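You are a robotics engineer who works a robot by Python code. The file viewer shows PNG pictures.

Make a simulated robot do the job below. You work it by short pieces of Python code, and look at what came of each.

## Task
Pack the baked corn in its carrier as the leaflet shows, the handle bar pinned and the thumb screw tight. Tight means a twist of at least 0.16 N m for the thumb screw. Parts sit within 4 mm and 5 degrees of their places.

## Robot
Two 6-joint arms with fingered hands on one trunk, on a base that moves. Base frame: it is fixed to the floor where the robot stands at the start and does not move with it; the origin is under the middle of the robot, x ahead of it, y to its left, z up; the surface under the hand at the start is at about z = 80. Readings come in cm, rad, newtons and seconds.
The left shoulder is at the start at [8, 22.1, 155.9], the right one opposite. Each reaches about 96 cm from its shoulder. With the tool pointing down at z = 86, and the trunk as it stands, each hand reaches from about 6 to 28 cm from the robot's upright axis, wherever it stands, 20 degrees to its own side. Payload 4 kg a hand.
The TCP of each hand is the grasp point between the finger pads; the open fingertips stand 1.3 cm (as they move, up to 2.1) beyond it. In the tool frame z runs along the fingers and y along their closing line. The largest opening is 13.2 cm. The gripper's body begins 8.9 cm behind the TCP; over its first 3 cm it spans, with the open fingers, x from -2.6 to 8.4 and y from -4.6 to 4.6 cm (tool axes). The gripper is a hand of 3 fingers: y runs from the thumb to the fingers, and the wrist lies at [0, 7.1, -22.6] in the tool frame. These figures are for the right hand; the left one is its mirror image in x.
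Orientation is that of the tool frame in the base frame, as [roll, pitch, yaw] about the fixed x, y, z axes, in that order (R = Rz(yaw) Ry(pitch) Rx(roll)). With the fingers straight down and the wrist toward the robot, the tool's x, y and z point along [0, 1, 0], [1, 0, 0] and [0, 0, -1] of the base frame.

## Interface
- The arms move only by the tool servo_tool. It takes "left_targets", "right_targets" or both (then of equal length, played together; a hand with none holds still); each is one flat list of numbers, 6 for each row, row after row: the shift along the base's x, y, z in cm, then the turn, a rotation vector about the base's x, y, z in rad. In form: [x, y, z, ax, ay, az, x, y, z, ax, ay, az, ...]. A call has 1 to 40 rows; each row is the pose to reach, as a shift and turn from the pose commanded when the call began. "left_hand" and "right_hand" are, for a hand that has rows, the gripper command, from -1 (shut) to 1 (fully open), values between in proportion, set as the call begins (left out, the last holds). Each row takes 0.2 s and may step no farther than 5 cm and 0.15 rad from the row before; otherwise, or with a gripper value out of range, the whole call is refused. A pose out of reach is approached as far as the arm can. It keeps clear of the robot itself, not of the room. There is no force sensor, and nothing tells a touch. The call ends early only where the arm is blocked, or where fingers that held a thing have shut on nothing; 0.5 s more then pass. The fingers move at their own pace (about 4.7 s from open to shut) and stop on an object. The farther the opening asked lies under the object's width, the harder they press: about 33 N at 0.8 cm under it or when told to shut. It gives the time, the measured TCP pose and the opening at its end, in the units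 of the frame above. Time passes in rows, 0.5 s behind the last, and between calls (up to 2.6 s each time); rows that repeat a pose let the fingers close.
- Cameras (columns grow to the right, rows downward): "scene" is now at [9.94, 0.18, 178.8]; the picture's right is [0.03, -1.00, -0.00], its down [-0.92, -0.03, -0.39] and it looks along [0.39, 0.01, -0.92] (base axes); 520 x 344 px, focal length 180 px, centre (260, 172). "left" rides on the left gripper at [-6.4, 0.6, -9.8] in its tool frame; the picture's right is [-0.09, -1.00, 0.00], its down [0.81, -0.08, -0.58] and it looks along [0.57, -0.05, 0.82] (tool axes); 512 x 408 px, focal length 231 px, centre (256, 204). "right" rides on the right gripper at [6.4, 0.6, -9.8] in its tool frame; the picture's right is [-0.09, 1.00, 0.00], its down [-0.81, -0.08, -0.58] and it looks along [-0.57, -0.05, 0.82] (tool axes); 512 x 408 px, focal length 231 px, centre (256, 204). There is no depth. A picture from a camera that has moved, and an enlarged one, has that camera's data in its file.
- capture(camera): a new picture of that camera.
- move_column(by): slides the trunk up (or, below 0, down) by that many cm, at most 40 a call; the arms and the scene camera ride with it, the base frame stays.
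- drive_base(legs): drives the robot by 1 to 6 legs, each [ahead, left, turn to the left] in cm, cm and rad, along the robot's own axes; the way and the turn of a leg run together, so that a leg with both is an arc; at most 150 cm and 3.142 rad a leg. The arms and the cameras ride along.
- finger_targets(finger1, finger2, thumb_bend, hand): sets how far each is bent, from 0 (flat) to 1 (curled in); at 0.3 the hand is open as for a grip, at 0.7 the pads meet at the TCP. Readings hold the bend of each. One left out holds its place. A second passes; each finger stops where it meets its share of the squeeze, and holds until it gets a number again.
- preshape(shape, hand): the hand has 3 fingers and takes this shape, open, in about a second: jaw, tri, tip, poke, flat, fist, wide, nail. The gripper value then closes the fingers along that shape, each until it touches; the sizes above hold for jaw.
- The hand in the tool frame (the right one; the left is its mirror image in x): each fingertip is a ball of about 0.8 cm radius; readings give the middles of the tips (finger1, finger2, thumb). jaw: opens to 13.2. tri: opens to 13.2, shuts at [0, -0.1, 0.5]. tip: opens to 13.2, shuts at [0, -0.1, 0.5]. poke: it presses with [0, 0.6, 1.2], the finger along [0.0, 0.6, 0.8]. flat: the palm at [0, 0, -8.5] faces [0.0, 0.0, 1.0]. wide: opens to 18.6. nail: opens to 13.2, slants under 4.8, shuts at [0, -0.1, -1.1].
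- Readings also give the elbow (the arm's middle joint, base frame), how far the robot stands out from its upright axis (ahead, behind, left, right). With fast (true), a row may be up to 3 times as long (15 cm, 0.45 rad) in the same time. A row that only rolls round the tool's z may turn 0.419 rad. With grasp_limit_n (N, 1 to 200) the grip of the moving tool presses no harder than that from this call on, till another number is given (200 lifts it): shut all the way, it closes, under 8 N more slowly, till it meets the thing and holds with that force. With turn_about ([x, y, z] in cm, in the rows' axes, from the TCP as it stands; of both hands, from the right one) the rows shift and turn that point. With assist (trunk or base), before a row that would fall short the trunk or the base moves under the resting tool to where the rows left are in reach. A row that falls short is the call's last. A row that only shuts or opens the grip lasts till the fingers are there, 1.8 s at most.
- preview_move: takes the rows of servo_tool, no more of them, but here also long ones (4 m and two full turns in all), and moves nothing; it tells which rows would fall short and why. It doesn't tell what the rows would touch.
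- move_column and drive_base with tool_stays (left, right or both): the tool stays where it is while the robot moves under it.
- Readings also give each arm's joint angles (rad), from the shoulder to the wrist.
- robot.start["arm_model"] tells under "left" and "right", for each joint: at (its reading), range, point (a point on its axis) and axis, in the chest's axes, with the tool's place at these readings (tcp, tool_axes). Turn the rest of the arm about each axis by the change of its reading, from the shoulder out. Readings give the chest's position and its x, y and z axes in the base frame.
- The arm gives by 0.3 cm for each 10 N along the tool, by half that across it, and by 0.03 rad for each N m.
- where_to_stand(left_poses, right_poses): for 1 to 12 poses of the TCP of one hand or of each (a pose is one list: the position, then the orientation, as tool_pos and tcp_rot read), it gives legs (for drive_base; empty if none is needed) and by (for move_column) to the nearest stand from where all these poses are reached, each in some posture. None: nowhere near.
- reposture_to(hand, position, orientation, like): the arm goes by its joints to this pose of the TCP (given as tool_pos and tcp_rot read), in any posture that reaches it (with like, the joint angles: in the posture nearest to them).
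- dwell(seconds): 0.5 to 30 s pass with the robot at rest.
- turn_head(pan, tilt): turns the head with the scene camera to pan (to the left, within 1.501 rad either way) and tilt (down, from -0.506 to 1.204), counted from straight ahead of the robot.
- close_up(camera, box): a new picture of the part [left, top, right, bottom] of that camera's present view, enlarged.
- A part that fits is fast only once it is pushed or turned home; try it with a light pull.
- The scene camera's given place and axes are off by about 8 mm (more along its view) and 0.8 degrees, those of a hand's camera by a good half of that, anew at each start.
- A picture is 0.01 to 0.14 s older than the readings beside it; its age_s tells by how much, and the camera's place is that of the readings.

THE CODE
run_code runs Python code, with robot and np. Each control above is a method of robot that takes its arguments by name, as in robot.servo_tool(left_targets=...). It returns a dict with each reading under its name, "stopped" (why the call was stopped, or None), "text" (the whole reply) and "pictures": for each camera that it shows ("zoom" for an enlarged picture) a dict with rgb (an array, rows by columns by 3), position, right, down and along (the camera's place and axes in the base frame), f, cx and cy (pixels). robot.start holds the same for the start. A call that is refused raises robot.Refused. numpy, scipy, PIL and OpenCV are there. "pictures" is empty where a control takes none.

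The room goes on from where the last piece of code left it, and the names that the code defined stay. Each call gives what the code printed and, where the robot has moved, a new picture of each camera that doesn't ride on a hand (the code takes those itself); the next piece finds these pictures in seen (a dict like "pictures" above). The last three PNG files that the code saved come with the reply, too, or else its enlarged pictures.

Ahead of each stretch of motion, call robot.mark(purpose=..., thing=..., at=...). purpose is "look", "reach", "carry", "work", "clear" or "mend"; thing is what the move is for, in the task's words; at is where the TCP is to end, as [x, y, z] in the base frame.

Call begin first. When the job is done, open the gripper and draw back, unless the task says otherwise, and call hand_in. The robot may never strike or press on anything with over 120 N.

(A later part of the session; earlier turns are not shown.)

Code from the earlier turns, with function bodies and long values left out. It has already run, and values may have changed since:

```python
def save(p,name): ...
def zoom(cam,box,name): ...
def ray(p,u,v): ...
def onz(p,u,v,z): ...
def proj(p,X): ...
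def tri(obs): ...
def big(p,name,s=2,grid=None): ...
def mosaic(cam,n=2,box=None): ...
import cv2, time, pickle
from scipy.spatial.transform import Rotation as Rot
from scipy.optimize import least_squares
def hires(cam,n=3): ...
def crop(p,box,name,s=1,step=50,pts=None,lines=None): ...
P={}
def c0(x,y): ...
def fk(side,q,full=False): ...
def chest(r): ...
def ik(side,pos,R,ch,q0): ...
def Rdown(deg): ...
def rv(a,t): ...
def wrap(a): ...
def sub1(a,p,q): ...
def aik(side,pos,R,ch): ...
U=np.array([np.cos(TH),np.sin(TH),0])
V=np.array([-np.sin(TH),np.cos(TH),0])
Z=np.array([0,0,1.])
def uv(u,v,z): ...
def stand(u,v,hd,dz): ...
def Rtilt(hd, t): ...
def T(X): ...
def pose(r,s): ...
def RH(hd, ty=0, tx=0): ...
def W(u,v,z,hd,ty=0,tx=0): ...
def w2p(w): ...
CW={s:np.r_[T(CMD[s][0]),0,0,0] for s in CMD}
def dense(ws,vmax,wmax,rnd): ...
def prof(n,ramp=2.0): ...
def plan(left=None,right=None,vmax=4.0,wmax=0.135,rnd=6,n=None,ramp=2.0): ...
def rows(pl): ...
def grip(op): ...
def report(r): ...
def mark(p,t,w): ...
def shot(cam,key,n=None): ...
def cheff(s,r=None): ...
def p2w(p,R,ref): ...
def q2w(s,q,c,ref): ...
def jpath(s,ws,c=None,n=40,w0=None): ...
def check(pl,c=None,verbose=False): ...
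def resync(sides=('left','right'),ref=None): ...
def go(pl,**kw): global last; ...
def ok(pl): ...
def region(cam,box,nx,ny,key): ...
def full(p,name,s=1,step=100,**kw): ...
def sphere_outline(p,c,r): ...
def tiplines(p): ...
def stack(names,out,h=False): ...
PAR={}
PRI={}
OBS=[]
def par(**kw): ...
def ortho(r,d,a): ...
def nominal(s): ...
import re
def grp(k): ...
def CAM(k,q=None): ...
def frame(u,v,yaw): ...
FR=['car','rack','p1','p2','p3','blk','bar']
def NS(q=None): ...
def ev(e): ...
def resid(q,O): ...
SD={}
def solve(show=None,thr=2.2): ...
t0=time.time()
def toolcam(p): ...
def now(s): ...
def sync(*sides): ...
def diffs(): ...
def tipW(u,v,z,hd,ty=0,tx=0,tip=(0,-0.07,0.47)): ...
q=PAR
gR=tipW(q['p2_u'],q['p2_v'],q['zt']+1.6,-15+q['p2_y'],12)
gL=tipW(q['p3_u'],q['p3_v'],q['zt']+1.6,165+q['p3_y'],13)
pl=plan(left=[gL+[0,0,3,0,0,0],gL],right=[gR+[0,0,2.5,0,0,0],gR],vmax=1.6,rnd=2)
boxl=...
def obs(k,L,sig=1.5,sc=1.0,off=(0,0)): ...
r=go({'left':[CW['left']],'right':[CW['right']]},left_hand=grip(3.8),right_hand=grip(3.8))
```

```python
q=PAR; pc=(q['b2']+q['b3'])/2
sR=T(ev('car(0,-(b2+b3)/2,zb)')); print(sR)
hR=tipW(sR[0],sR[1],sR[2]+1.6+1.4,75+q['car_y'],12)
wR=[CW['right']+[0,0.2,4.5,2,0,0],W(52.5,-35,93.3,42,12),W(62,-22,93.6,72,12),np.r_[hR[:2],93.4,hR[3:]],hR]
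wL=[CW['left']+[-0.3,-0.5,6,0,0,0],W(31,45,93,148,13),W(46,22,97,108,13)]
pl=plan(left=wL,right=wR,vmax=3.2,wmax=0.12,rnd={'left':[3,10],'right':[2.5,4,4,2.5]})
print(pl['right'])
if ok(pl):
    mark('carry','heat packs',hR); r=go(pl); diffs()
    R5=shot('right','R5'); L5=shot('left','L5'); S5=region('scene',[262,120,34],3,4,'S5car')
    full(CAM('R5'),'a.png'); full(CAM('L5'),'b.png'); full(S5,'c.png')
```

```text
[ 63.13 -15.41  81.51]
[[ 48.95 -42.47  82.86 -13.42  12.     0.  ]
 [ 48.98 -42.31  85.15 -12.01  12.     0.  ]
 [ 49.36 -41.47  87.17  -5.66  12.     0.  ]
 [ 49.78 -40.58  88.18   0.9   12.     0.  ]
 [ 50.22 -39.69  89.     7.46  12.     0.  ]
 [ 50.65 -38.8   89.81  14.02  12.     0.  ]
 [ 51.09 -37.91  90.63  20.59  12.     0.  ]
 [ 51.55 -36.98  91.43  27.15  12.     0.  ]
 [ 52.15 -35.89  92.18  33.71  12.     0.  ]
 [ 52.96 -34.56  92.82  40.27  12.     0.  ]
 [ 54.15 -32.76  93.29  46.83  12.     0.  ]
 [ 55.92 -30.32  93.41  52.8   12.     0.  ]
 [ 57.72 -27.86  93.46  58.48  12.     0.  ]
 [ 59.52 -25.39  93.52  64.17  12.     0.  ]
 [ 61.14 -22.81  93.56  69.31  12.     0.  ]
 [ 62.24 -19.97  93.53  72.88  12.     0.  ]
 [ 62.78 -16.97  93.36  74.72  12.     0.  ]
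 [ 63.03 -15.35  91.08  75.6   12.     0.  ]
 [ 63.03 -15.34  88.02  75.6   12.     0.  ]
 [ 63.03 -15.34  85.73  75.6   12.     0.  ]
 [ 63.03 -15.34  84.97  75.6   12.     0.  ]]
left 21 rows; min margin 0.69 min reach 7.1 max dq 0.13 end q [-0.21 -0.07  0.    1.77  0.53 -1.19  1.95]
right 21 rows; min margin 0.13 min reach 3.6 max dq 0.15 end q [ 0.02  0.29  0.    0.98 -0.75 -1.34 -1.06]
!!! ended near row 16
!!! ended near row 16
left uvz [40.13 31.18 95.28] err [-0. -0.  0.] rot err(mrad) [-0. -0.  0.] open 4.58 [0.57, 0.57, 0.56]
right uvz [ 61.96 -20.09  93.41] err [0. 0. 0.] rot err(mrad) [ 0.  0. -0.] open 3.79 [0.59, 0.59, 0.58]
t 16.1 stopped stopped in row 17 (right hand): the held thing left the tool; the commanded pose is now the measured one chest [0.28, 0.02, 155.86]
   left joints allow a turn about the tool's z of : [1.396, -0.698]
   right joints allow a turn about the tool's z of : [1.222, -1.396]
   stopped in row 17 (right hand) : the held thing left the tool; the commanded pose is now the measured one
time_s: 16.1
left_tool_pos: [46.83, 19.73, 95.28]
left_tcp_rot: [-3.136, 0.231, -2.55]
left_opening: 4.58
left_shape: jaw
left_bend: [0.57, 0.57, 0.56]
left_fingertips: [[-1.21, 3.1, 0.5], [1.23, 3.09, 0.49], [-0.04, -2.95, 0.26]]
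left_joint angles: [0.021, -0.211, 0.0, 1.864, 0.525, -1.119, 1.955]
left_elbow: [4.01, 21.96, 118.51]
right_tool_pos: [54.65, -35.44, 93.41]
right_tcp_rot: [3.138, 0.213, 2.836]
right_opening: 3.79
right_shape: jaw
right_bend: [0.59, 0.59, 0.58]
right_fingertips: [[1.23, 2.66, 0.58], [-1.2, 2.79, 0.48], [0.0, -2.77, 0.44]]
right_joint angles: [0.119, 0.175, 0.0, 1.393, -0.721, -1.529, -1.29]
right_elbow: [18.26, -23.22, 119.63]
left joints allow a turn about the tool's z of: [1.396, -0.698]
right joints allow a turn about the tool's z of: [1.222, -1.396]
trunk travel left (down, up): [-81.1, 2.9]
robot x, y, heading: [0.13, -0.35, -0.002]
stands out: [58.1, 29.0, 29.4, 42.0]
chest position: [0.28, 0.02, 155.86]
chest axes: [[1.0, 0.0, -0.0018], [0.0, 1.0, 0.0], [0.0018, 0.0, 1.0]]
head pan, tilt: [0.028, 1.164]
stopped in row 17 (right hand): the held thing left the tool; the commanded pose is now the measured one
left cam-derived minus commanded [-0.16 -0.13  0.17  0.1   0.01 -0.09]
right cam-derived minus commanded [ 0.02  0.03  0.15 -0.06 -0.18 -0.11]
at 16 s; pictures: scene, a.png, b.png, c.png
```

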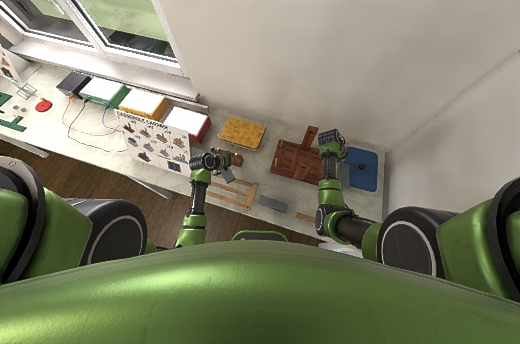

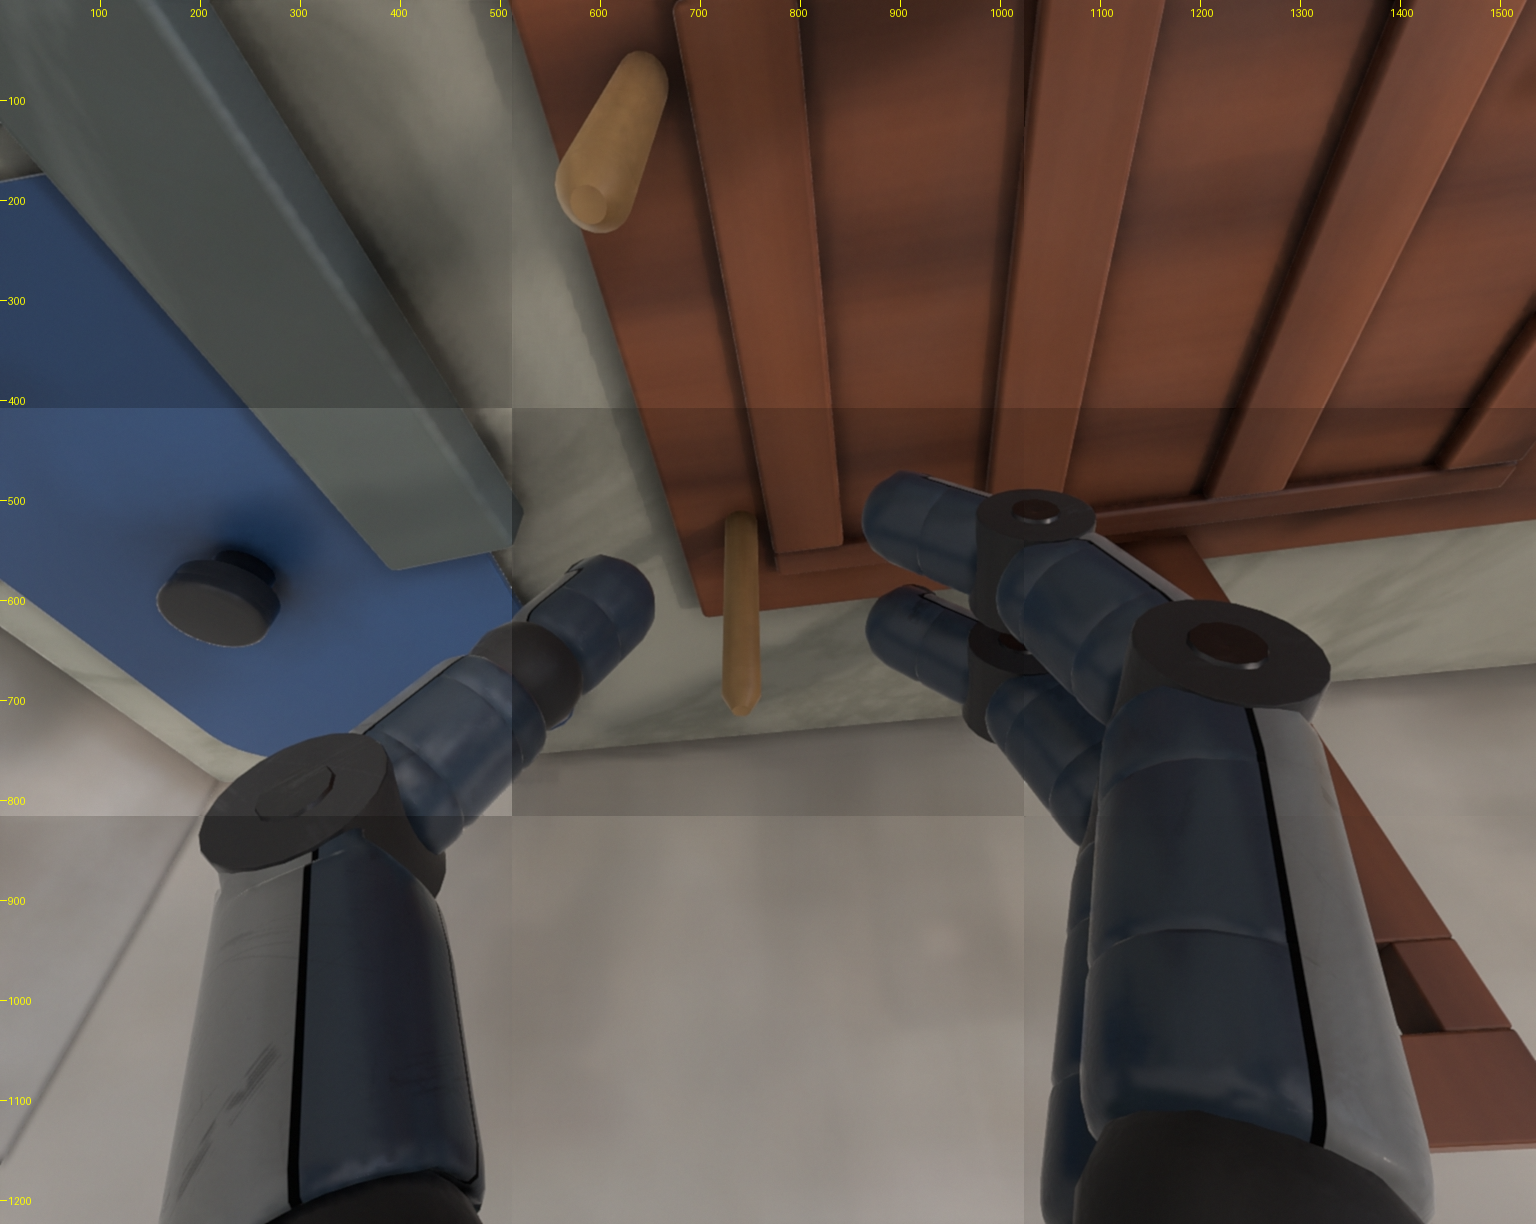

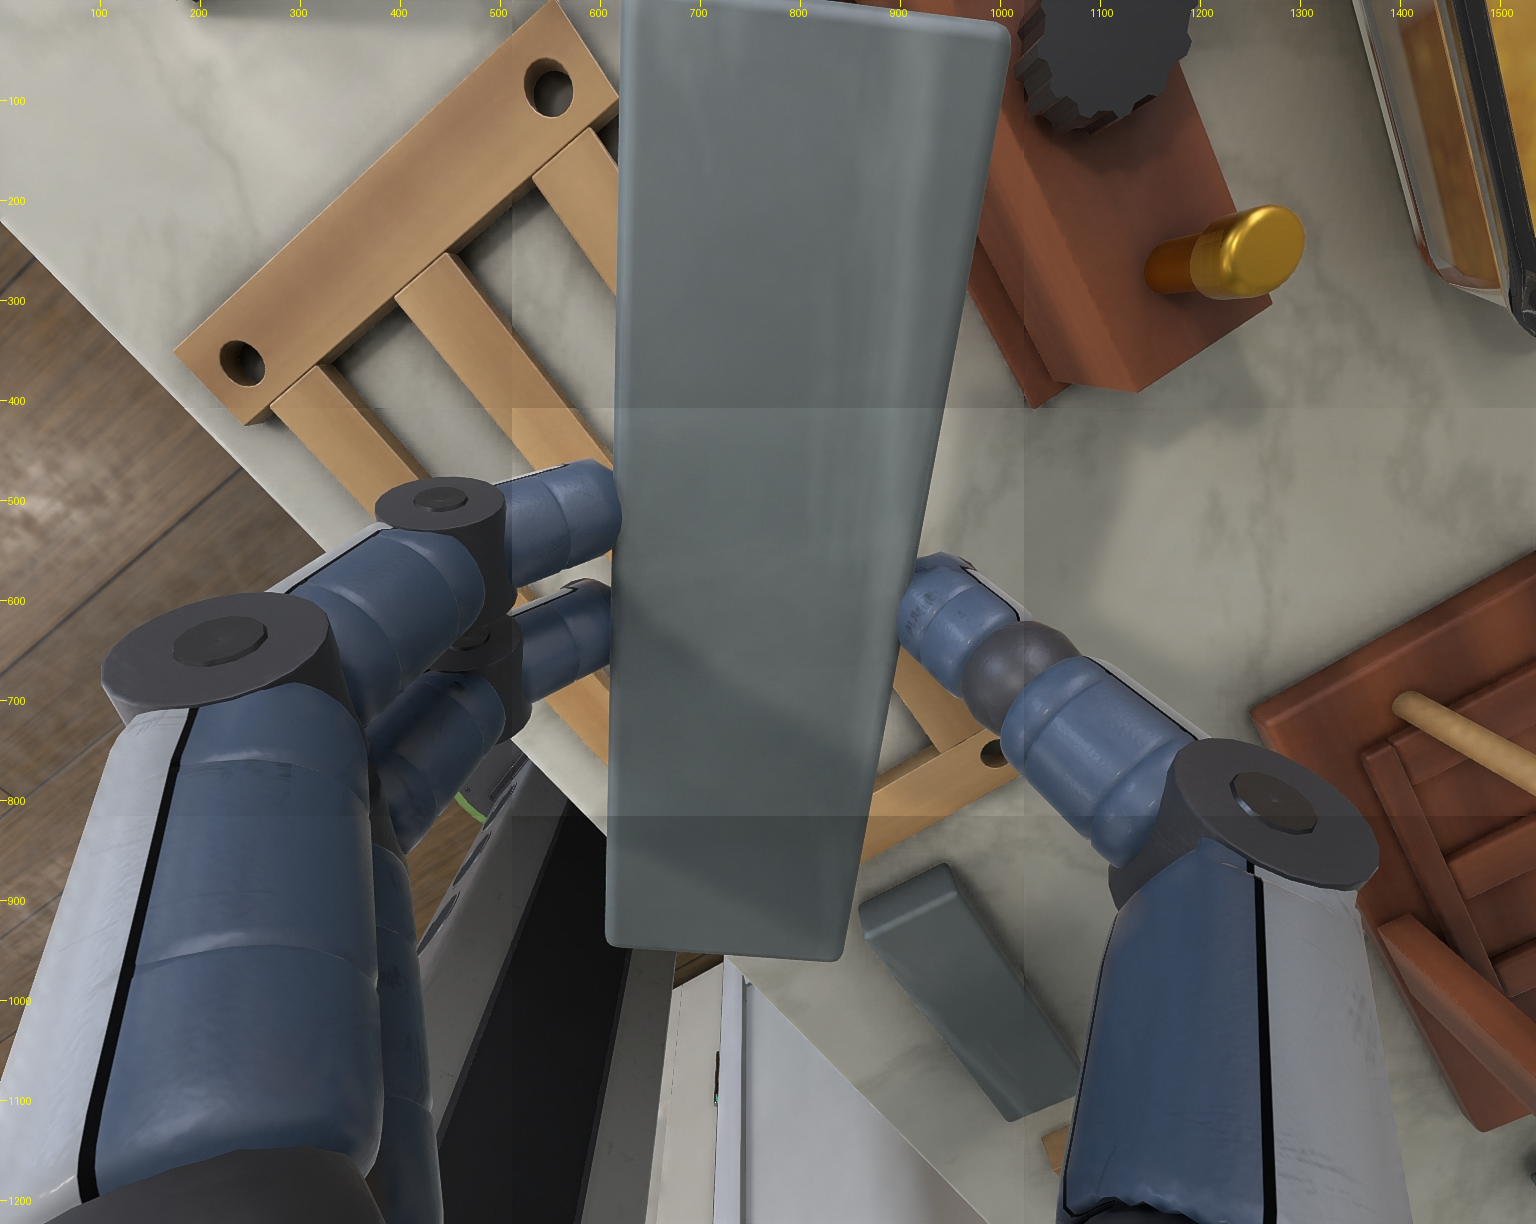

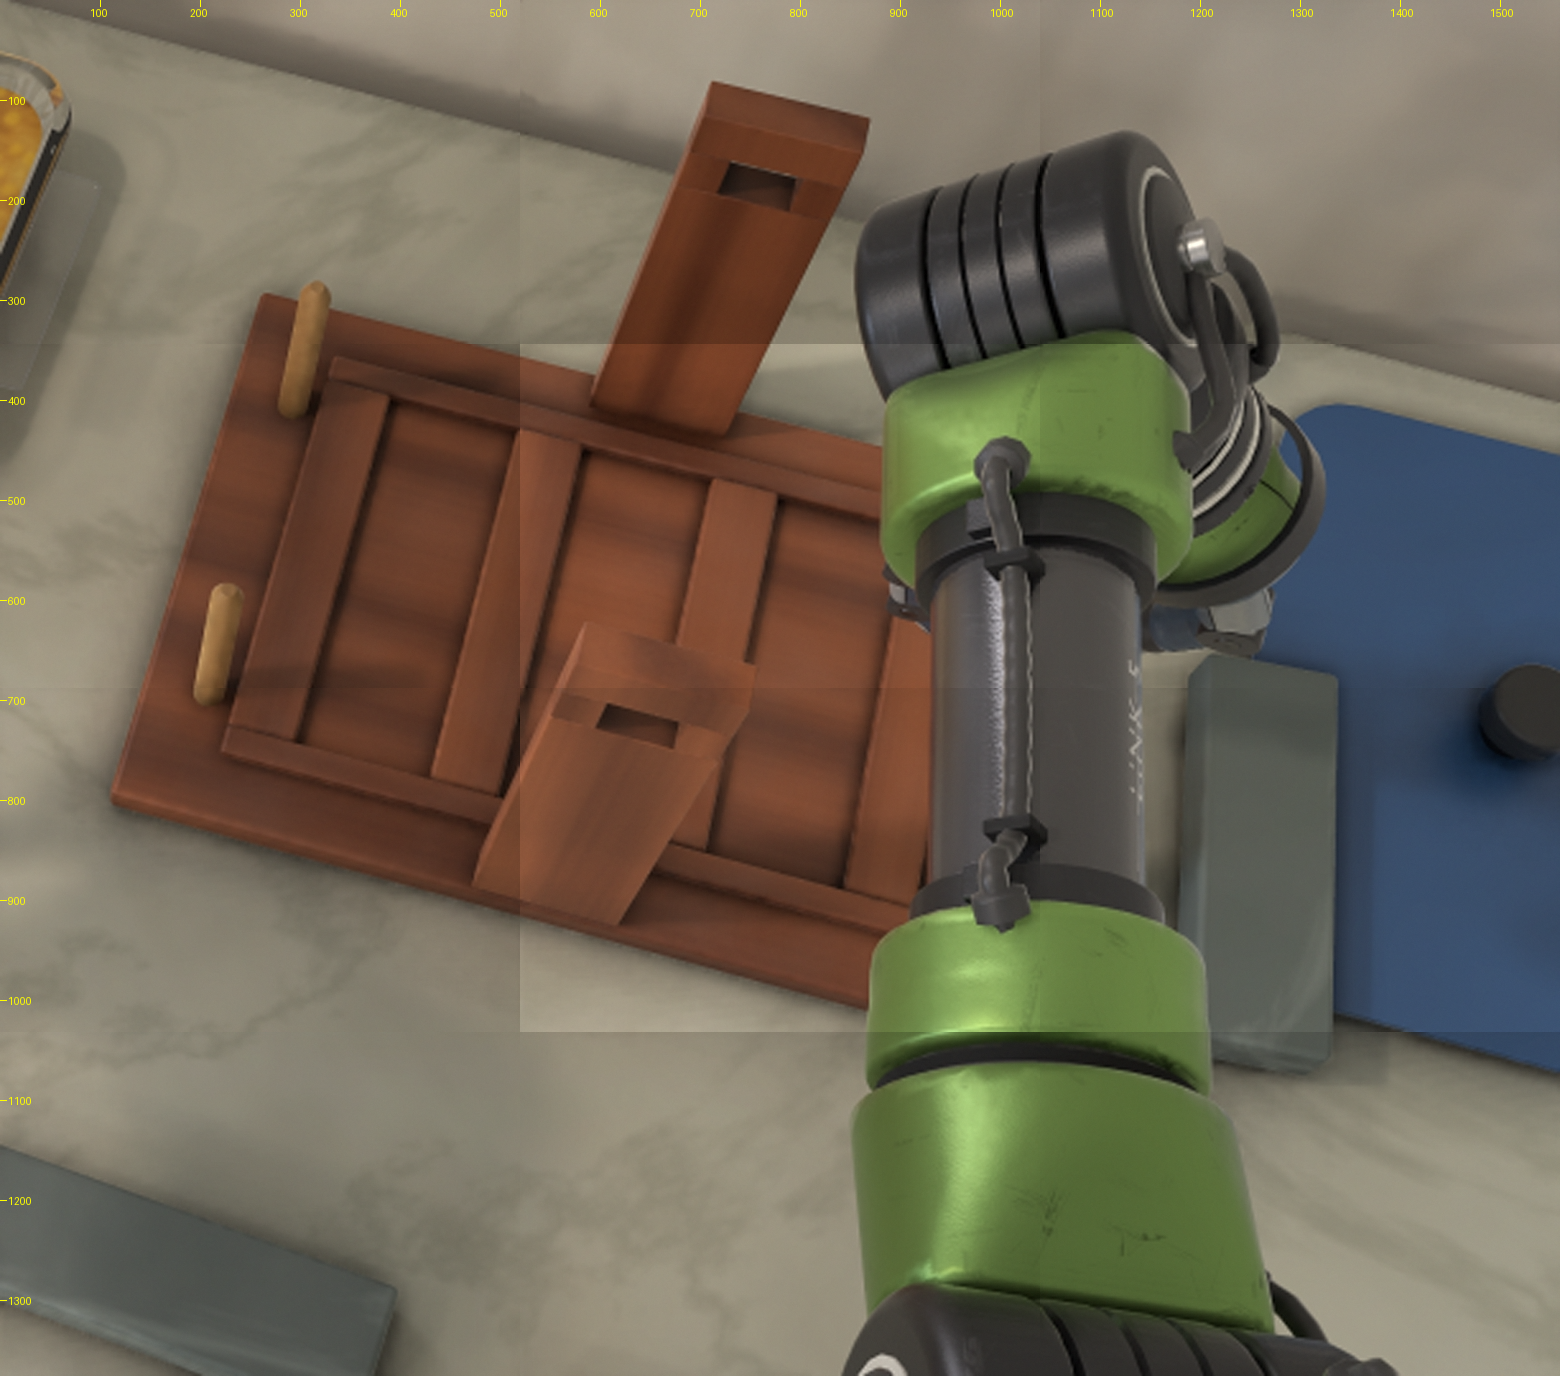

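```python
def frame6(u,v,z,yaw,pit,rol):
    R=np.c_[U,V,Z]@cv2.Rodrigues(np.array([0,0,np.radians(yaw)]))[0]@cv2.Rodrigues(np.radians([rol,pit,0.]))[0]; o=uv(u,v,z)
    f=lambda a,b,c: o+R@np.array([a,b,c]); f.R=R; f.o=o; return f
F6=[]
def body(n,u,v,z,yaw,pit=0,rol=0):
    if n not in F6: F6.append(n)
    par(**{n+'_u':u,n+'_v':v,n+'_z':z,n+'_y':yaw,n+'_p':pit,n+'_r':rol})
def NS(q=None):
    q=q or PAR; ns=dict(q); ns['uv']=uv; ns['np']=np; ns['vec']=lambda *a:np.array(a); ns['ph']=(q['zp']-q['zt'])/2
    for f in FR: ns[f]=frame(q[f+'_u'],q[f+'_v'],q[f+'_y'])
    for f in F6: ns[f]=frame6(*[q[f+'_'+k] for k in 'uvzypr'])
    return ns
body('pd',60,-33,81.5,-83)
obs('R5',[('car(-da,-db,zd)',588,205),('car(da,-db,zd)',742,709),('car(A,-B,zb)',706,617),('car(ai,-b3,zf)',843,545),('car(ai,-bo,zf)',775,553),('car(ai,b2,zf)',1284,490),('car(ai,bo,zf)',1516,461,4),('car(Ai,wb,zb)',1186,535),('car(Ai,wb,s0)',1451,937,3),('car(Ai,wb,s1)',1511,1027,3),('car(Ai,sw,s0)',1391,942,3),('car(Ai,sw,s1)',1448,1031,3),('uv(lid_u,lid_v,zknob)',211,613,3),
  ('pd(pw,plen,ph-.15)',394,572,3),('pd(-pw,plen,ph-.15)',516,545,4),('pd(-pw,plen,-ph+.15)',524,511,4),('(pd(pw,plen,ph-.15),pd(pw,-plen,ph-.15))',0,122),('(pd(-pw,plen,-ph+.15),pd(-pw,-plen,-ph+.15))',226,0)],2)
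obs('S5car',[('pd(pw,plen,ph-.15)',1339,675,3),('pd(-pw,plen,ph-.15)',1209,652,4),('pd(-pw,plen,-ph+.15)',1187,676,4),('pd(pw,-plen,ph-.15)',1334,1058,4),('pd(pw,-plen,-ph+.15)',1312,1077,4),('car(A,B,zb)',261,293),('car(A,wb,zu)',711,82),('car(A,-wb,zu)',870,118),('car(-da,db,zd)',226,591),('car(da,db,zd)',317,287),('car(-A,sw,s0)',596,728)],2)
obs('L5',[('rack(da,db,zr)',548.5,87.5),('rack(-da,db,zr)',242,363.5),('rack(da,-db,zr)',994,754),('rack(-ra,rb,zr)',172,351),('rack(-ra,rbi,zr)',246,425),('rack(-sl3,rbi,zr)',271,405),('rack(-sl2,rbi,zr)',318,365),('rack(-sl1,rbi,zr)',395,297),('rack(sl1,rbi,zr)',447,252),('rack(sl2,rbi,zr)',533,177),('rack(sl3,rbi,zr)',590,127),('blk(-ka,-kb,zk)',1138,393),('blk(ka,-kb,zk)',1273,303),('blk(-kpa,-kpb,zt+.3)',1034,408,3),('blk(0,-pb,zpin)',1270,247,4),('car(-A,B,zt)',1250,712,3),('car(-ao,bo,zf)',1367,757,3),('car(-A,wb,zb)',1378,927,3),('p1(-pw,-plen,zp-.15)',1011,1123,3),('p1(pw,plen,zt+.15)',946,862,3),('p1(-pw,plen,zt+.15)',857,906,3)],2)
solve(show=r'^(scene|right|left|p\d|pd|pw|plen|z|car|R5|L5|lid|s\d|sw)')
ns=NS(); q=PAR
print(T(ns['pd'].R.T))
full(CAM('R5'),'a.png',0.8,lines=boxl(ns['pd'],q['pw'],q['plen'],-ns['ph'],ns['ph']))
```

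```text
rms 0.5763949562737398
  big S2car car(-A,B,zb) [ 1.76 -4.79]
  big S2parts car(-A,B,zb) [ 2.23 -5.78]
  big R5 (pd(-pw,plen,-ph+.15),pd(-pw,-plen,-ph+.15)) [5.6 0. ]
scene_t0=-0.08(0.14); scene_r0=0.0082(0.0017); scene_t1=0.84(0.18); scene_r1=0.0007(0.0013); scene_t2=-0.03(0.23); scene_r2=-0.0094(0.0011); scene_f=0.0002(0.0019); left_t0=0.11(0.04); left_r0=0.0055(0.0022); left_t1=-0.09(0.06); left_r1=-0.0000(0.0020); left_t2=0.02(0.11); left_r2=-0.0032(0.0015); left_f=0.0007(0.0018); right_t0=0.07(0.04); right_r0=0.0006(0.0019); right_t1=-0.22(0.06); right_r1=0.0036(0.0021); right_t2=-0.46(0.11); right_r2=0.0047(0.0014); right_f=0.0003(0.0017); zt=80.08(0.14); car_u=63.06(0.05); car_v=-7.42(0.05); car_y=0.60(0.07); zb=81.53(0.13); zf=82.03(0.13); zu=100.54(0.13); sw=1.33(0.03); s0=96.63(0.13); s1=98.56(0.13); zd=90.00(0.13); zr=81.02(0.13); p1_u=33.11(0.07); p1_v=2.44(0.07); p1_y=-3.22(0.38); p2_u=48.71(0.08); p2_v=-42.55(0.10); p2_y=1.09(0.22); p3_u=28.92(0.06); p3_v=63.99(0.07); p3_y=0.57(0.20); pw=2.46(0.02); plen=7.92(0.04); zp=82.36(0.14); zk=86.26(0.14); zs=87.96(0.17); zpin=90.03(0.14); lid_u=69.62(0.11); lid_v=-41.93(0.15); zknob=83.41(0.18); zbar=81.85(0.14); pd_u=60.78(0.19); pd_v=-32.73(0.17); pd_z=82.21(0.28); pd_y=-85.84(0.71); pd_p=-4.14(2.01); pd_r=-0.34(1.01); R5_t0=-0.02(0.06); R5_r0=-0.0001(0.0017); R5_t1=-0.01(0.06); R5_r1=0.0007(0.0017); R5_t2=-0.00(0.06); R5_r2=-0.0007(0.0015); L5_t0=-0.03(0.06); L5_r0=0.0002(0.0017); L5_t1=0.02(0.05); L5_r1=-0.0001(0.0016); L5_t2=0.04(0.05); L5_r2=-0.0013(0.0016)
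[[ 0.07 -0.99  0.07]
 [ 1.    0.07 -0.01]
 [ 0.    0.07  1.  ]]
at 16 s; pictures: a.png
```

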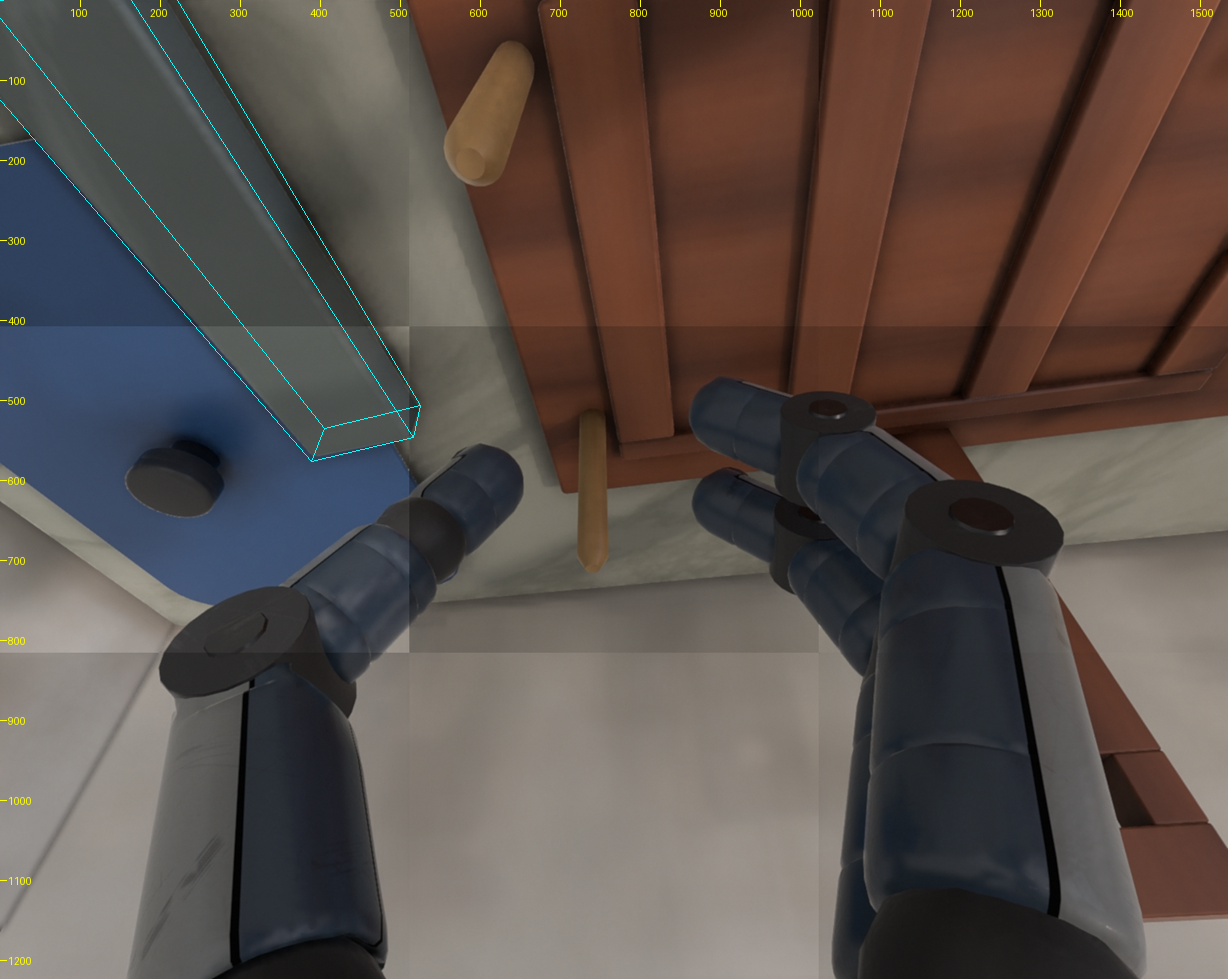

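```python
gR=tipW(60.8,-32.7,82.4,79,8)
w1=gR+[0,0,3.6,0,0,0]
pl=plan(right=[gR+[0,1,9.5,0,0,0],w1],vmax=2.5,rnd=4)
if ok(pl):
    mark('mend','heat pack',gR); r=go(pl,right_hand=grip(7.2)); diffs()
    R6=shot('right','R6')
    full(CAM('R6'),'a.png',1,lines=boxl(ns['pd'],q['pw'],q['plen'],-ns['ph'],ns['ph']))
```

```text
right 9 rows; min margin 0.49 min reach 7.8 max dq 0.09 end q [ 0.41  0.21  0.    1.15 -0.72 -1.16 -1.51]
left uvz [40.16 31.16 95.25] err [ 0.04 -0.02 -0.03] rot err(mrad) [-1.5  1.3  0. ] open 4.56 [0.57, 0.57, 0.56]
right uvz [ 60.79 -32.7   86.54] err [ 0.06 -0.07  0.07] rot err(mrad) [-2.7  2.4 -4. ] open 7.11 [0.49, 0.49, 0.48]
t 18.6 stopped None chest [0.33, -0.03, 155.86]
   right joints allow a turn about the tool's z of : [4.887, -1.047]
left cam-derived minus commanded [-0.12 -0.15  0.14  0.15 -0.06 -0.13]
right cam-derived minus commanded [ 0.03  0.03  0.03 -0.27 -0.12 -0.07]
at 19 s; pictures: scene, a.png
```

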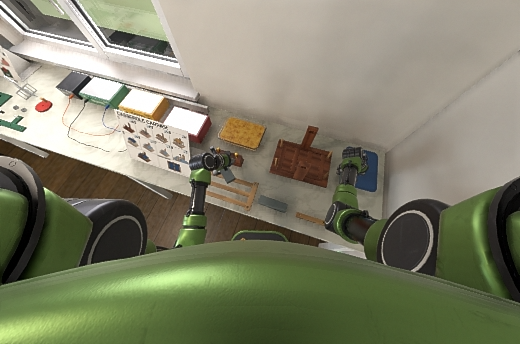

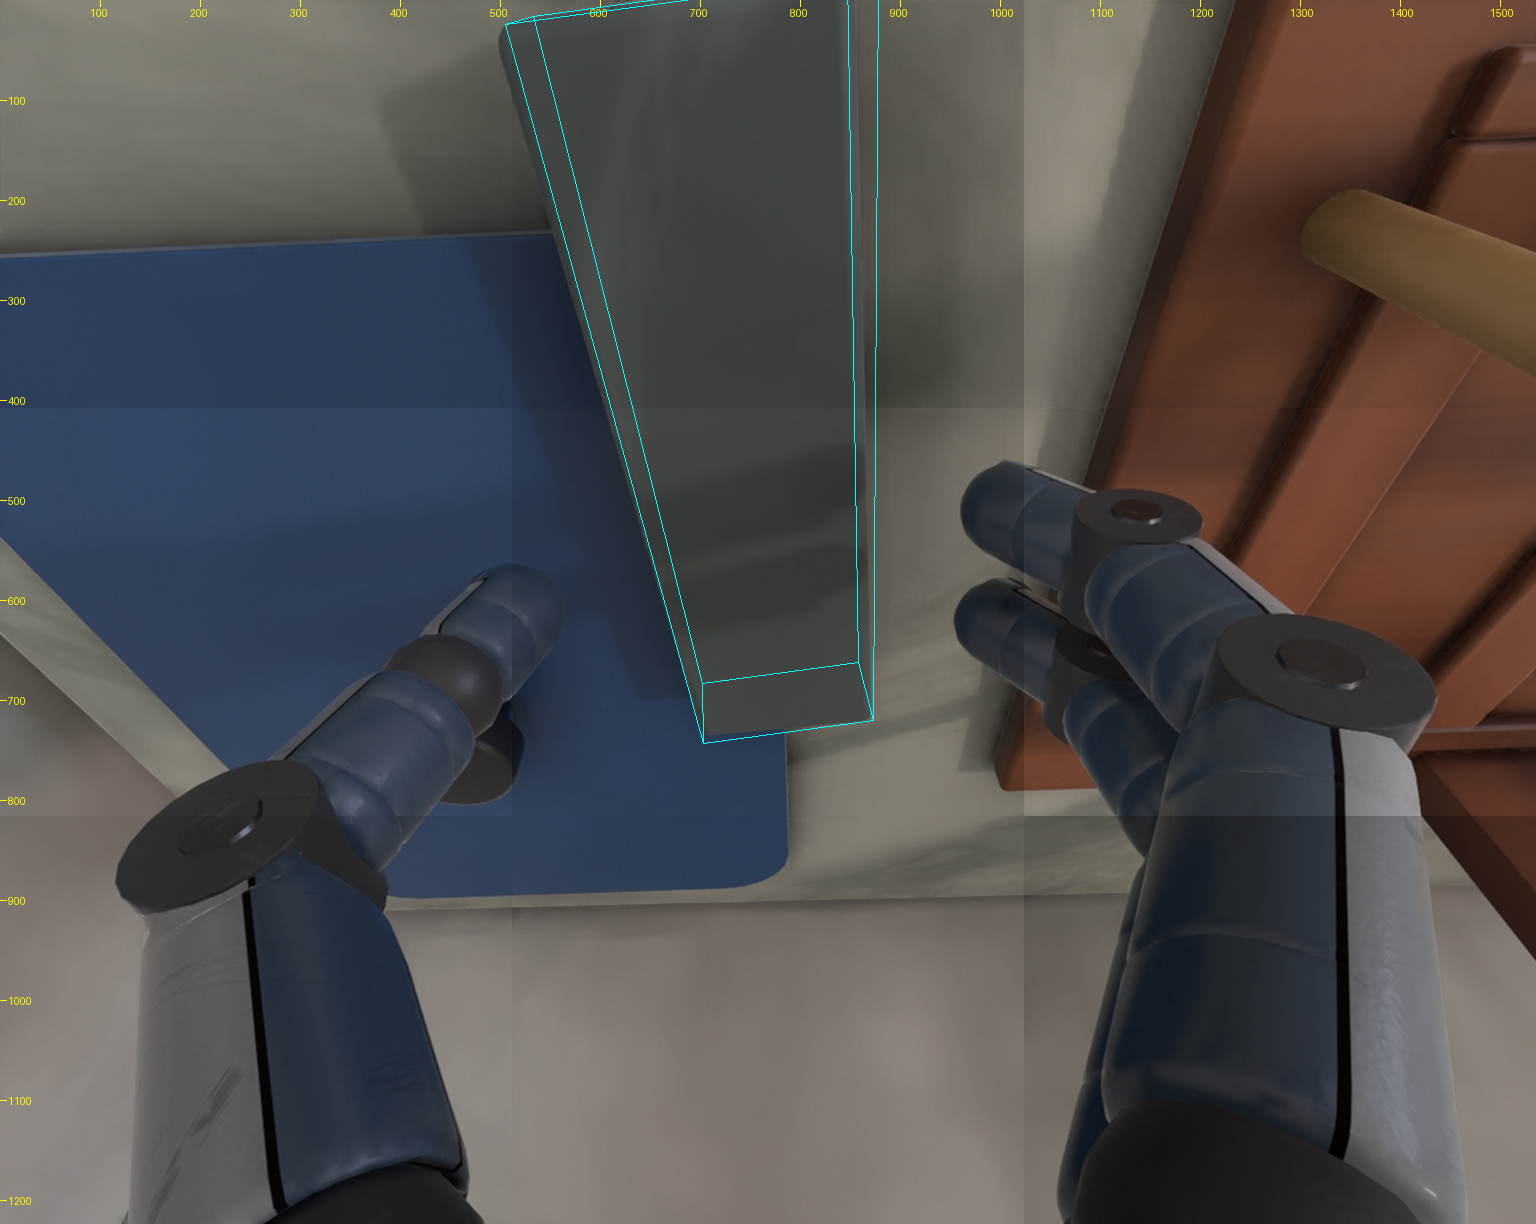

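```python
obs('R6',[('pd(pw,-plen,ph-.15)',494,27,5),('pd(pw,plen,ph-.15)',698,738,4),('pd(-pw,plen,ph-.15)',868,722,4),('(pd(-pw,plen,ph-.15),pd(-pw,-plen,ph-.15))',859,10),('car(A,-B,zb)',1002,792,2),('car(-da,-db,zb)',1349,228,4),('car(-ai,-bo,zf)',1455,139,6)],3)
solve(show=r'^(pd|R6)')
q=PAR
gR=tipW(q['pd_u'],q['pd_v'],q['pd_z']+0.17,165+q['pd_y'],8,0); print(gR)
pl=plan(right=[gR],vmax=1.6)
if ok(pl):
    mark('mend','heat pack',gR); r=go(pl)
    r=go({'right':[CW['right']]},right_hand=-1); diffs(); print(r['right_fingertips'])
    R7=shot('right','R7'); full(CAM('R7'),'a.png',1)
```

```text
rms 0.6044507556476404
  big S2car car(-A,B,zb) [ 1.75 -5.07]
  big S2parts car(-A,B,zb) [ 2.22 -6.06]
  big R5 (pd(-pw,plen,-ph+.15),pd(-pw,-plen,-ph+.15)) [8.23 0.  ]
  big R6 car(-da,-db,zb) [-13.37  -2.87]
pd_u=60.85(0.08); pd_v=-32.86(0.07); pd_z=82.07(0.14); pd_y=-85.43(0.30); pd_p=-2.83(1.56); pd_r=0.17(0.53); R6_t0=0.01(0.06); R6_r0=-0.0005(0.0018); R6_t1=-0.01(0.06); R6_r1=0.0001(0.0019); R6_t2=0.06(0.06); R6_r2=-0.0003(0.0019)
[ 60.78 -32.8   82.7   79.57   8.     0.  ]
right 5 rows; min margin 0.86 min reach 4.9 max dq 0.06 end q [ 0.42  0.26  0.    0.96 -0.77 -1.04 -1.41]
left uvz [40.17 31.17 95.25] err [ 0.04 -0.01 -0.03] rot err(mrad) [-1.5  1.3  0. ] open 4.57 [0.57, 0.57, 0.56]
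right uvz [ 60.91 -32.76  82.79] err [0.14 0.04 0.09] rot err(mrad) [-1.1  6.6  3.3] open 7.11 [0.49, 0.49, 0.48]
t 20.3 stopped None chest [0.37, -0.13, 155.86]
   right joints allow a turn about the tool's z of : [1.222, -1.047]
left uvz [40.14 30.95 95.38] err [ 0.01 -0.23  0.1 ] rot err(mrad) [-1.5  1.3  0. ] open 4.57 [0.57, 0.57, 0.56]
right uvz [ 60.88 -32.9   82.72] err [ 0.1  -0.11  0.02] rot err(mrad) [-1.1  6.6  3.3] open 4.46 [0.56, 0.56, 0.56]
t 22.0 stopped None chest [0.4, -0.17, 155.85]
   right joints allow a turn about the tool's z of : [1.222, -1.047]
left cam-derived minus commanded [-0.08 -0.18  0.06  0.12 -0.05 -0.19]
right cam-derived minus commanded [ 0.16 -0.01  0.04  0.23 -0.46 -0.01]
[[1.25, 3.1, 0.48], [-1.19, 3.14, 0.43], [0.01, -3.04, 0.34]]
at 22 s; pictures: scene, a.png
```

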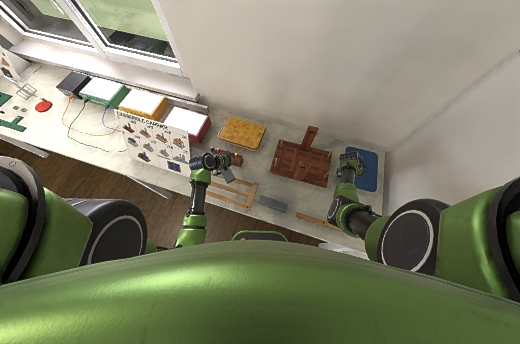

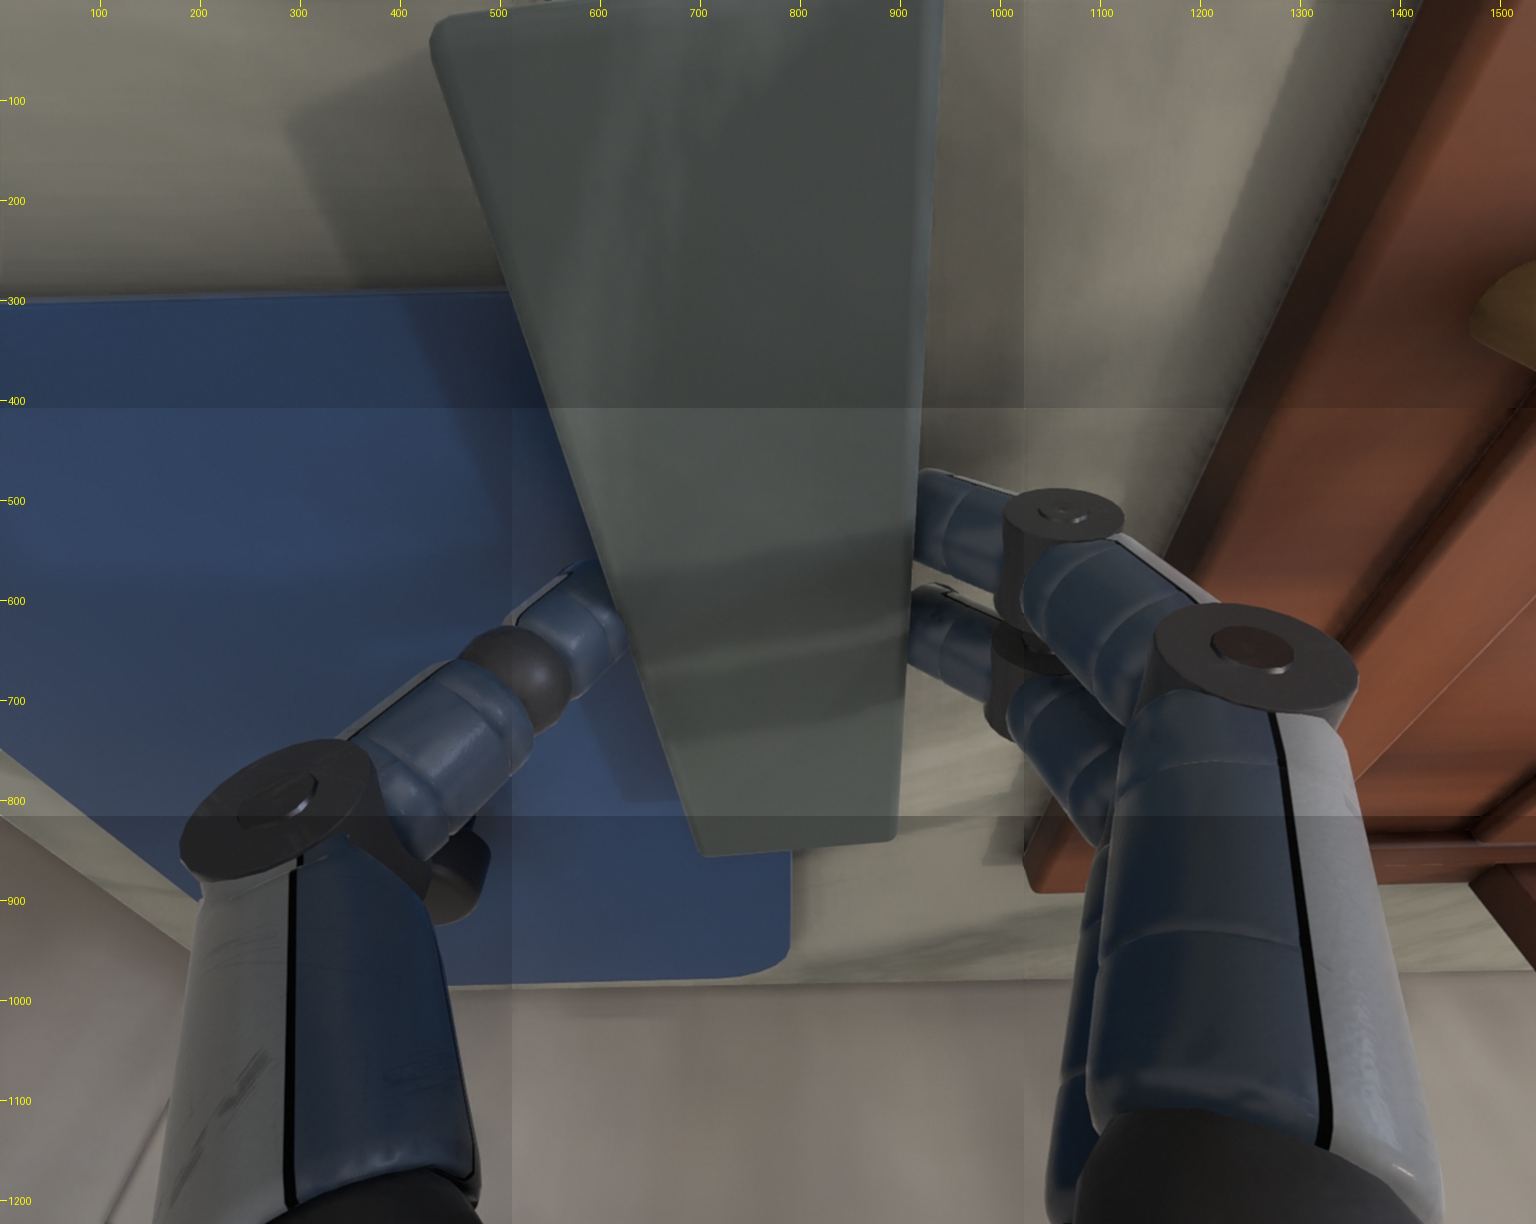

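```python
sR=T(ev('car(0,-(b2+b3)/2,zb)'))
hR=tipW(sR[0],sR[1],sR[2]+1.35+1.3,75+q['car_y'],8)
pl=plan(right=[np.r_[CW['right'][:2]+[1,0.5],93.8,CW['right'][3:]],np.r_[hR[:2],93.8,hR[3:]],hR],vmax=2.3,rnd=[5,3])
if ok(pl):
    mark('carry','heat pack',hR); r=go(pl); diffs()
    R8=shot('right','R8')
    def carlines():
        ns=NS(); c=ns['car']; q=PAR; Ls=boxl(c,q['A'],q['B'],q['zb'],q['zb'])[:1]+boxl(c,q['ao'],q['bo'],q['zf'],q['zf'])[:1]
        for b0,b1 in ((q['b2'],q['b3']),(-q['b1'],q['b1']),(-q['b3'],-q['b2'])):
            Ls.append([c(a*q['ai'],b,q['zf']) for a,b in ((1,b0),(1,b1),(-1,b1),(-1,b0),(1,b0))])
        for a in (1,-1):
            for b in (1,-1): Ls.append([c(a*q['da'],b*q['db'],z) for z in (q['zb'],q['zd'])])
            for A_ in (q['A'],q['Ai']):
                Ls.append([c(a*A_,b*q['wb'],q[z]) for b,z in ((1,'zb'),(1,'zu'),(-1,'zu'),(-1,'zb'),(1,'zb'))])
                Ls.append([c(a*A_,b*q['sw'],q[z]) for b,z in ((1,'s0'),(1,'s1'),(-1,'s1'),(-1,'s0'),(1,'s0'))])
        out=[]
        for L_ in Ls:
            for a,b in zip(L_[:-1],L_[1:]):
                for t in np.arange(0,1,0.1): out.append([a+(b-a)*t,a+(b-a)*(t+(0.1 if t<0.05 or t>0.85 else 0.03))])
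        return out
    full(CAM('R8'),'a.png',1); full(CAM('R8'),'b.png',1,lines=carlines())
```

```text
right 17 rows; min margin 0.44 min reach 4.0 max dq 0.11 end q [ 0.03  0.35  0.    0.88 -0.73 -1.35 -1.09]
left uvz [40.12 30.99 95.37] err [-0.01 -0.19  0.09] rot err(mrad) [-1.5  1.3  0. ] open 4.57 [0.57, 0.57, 0.56]
right uvz [ 63.27 -15.53  84.76] err [ 0.2  -0.17  0.12] rot err(mrad) [-0.6  5.6 -3.9] open 4.45 [0.56, 0.56, 0.56]
t 26.0 stopped None chest [0.45, 0.06, 155.81]
   right joints allow a turn about the tool's z of : [4.538, -1.571]
left cam-derived minus commanded [-0.1  -0.14  0.06  0.12 -0.07 -0.2 ]
right cam-derived minus commanded [ 0.03  0.03  0.02 -0.21 -0.32 -0.02]
at 26 s; pictures: scene, a.png, b.png
```

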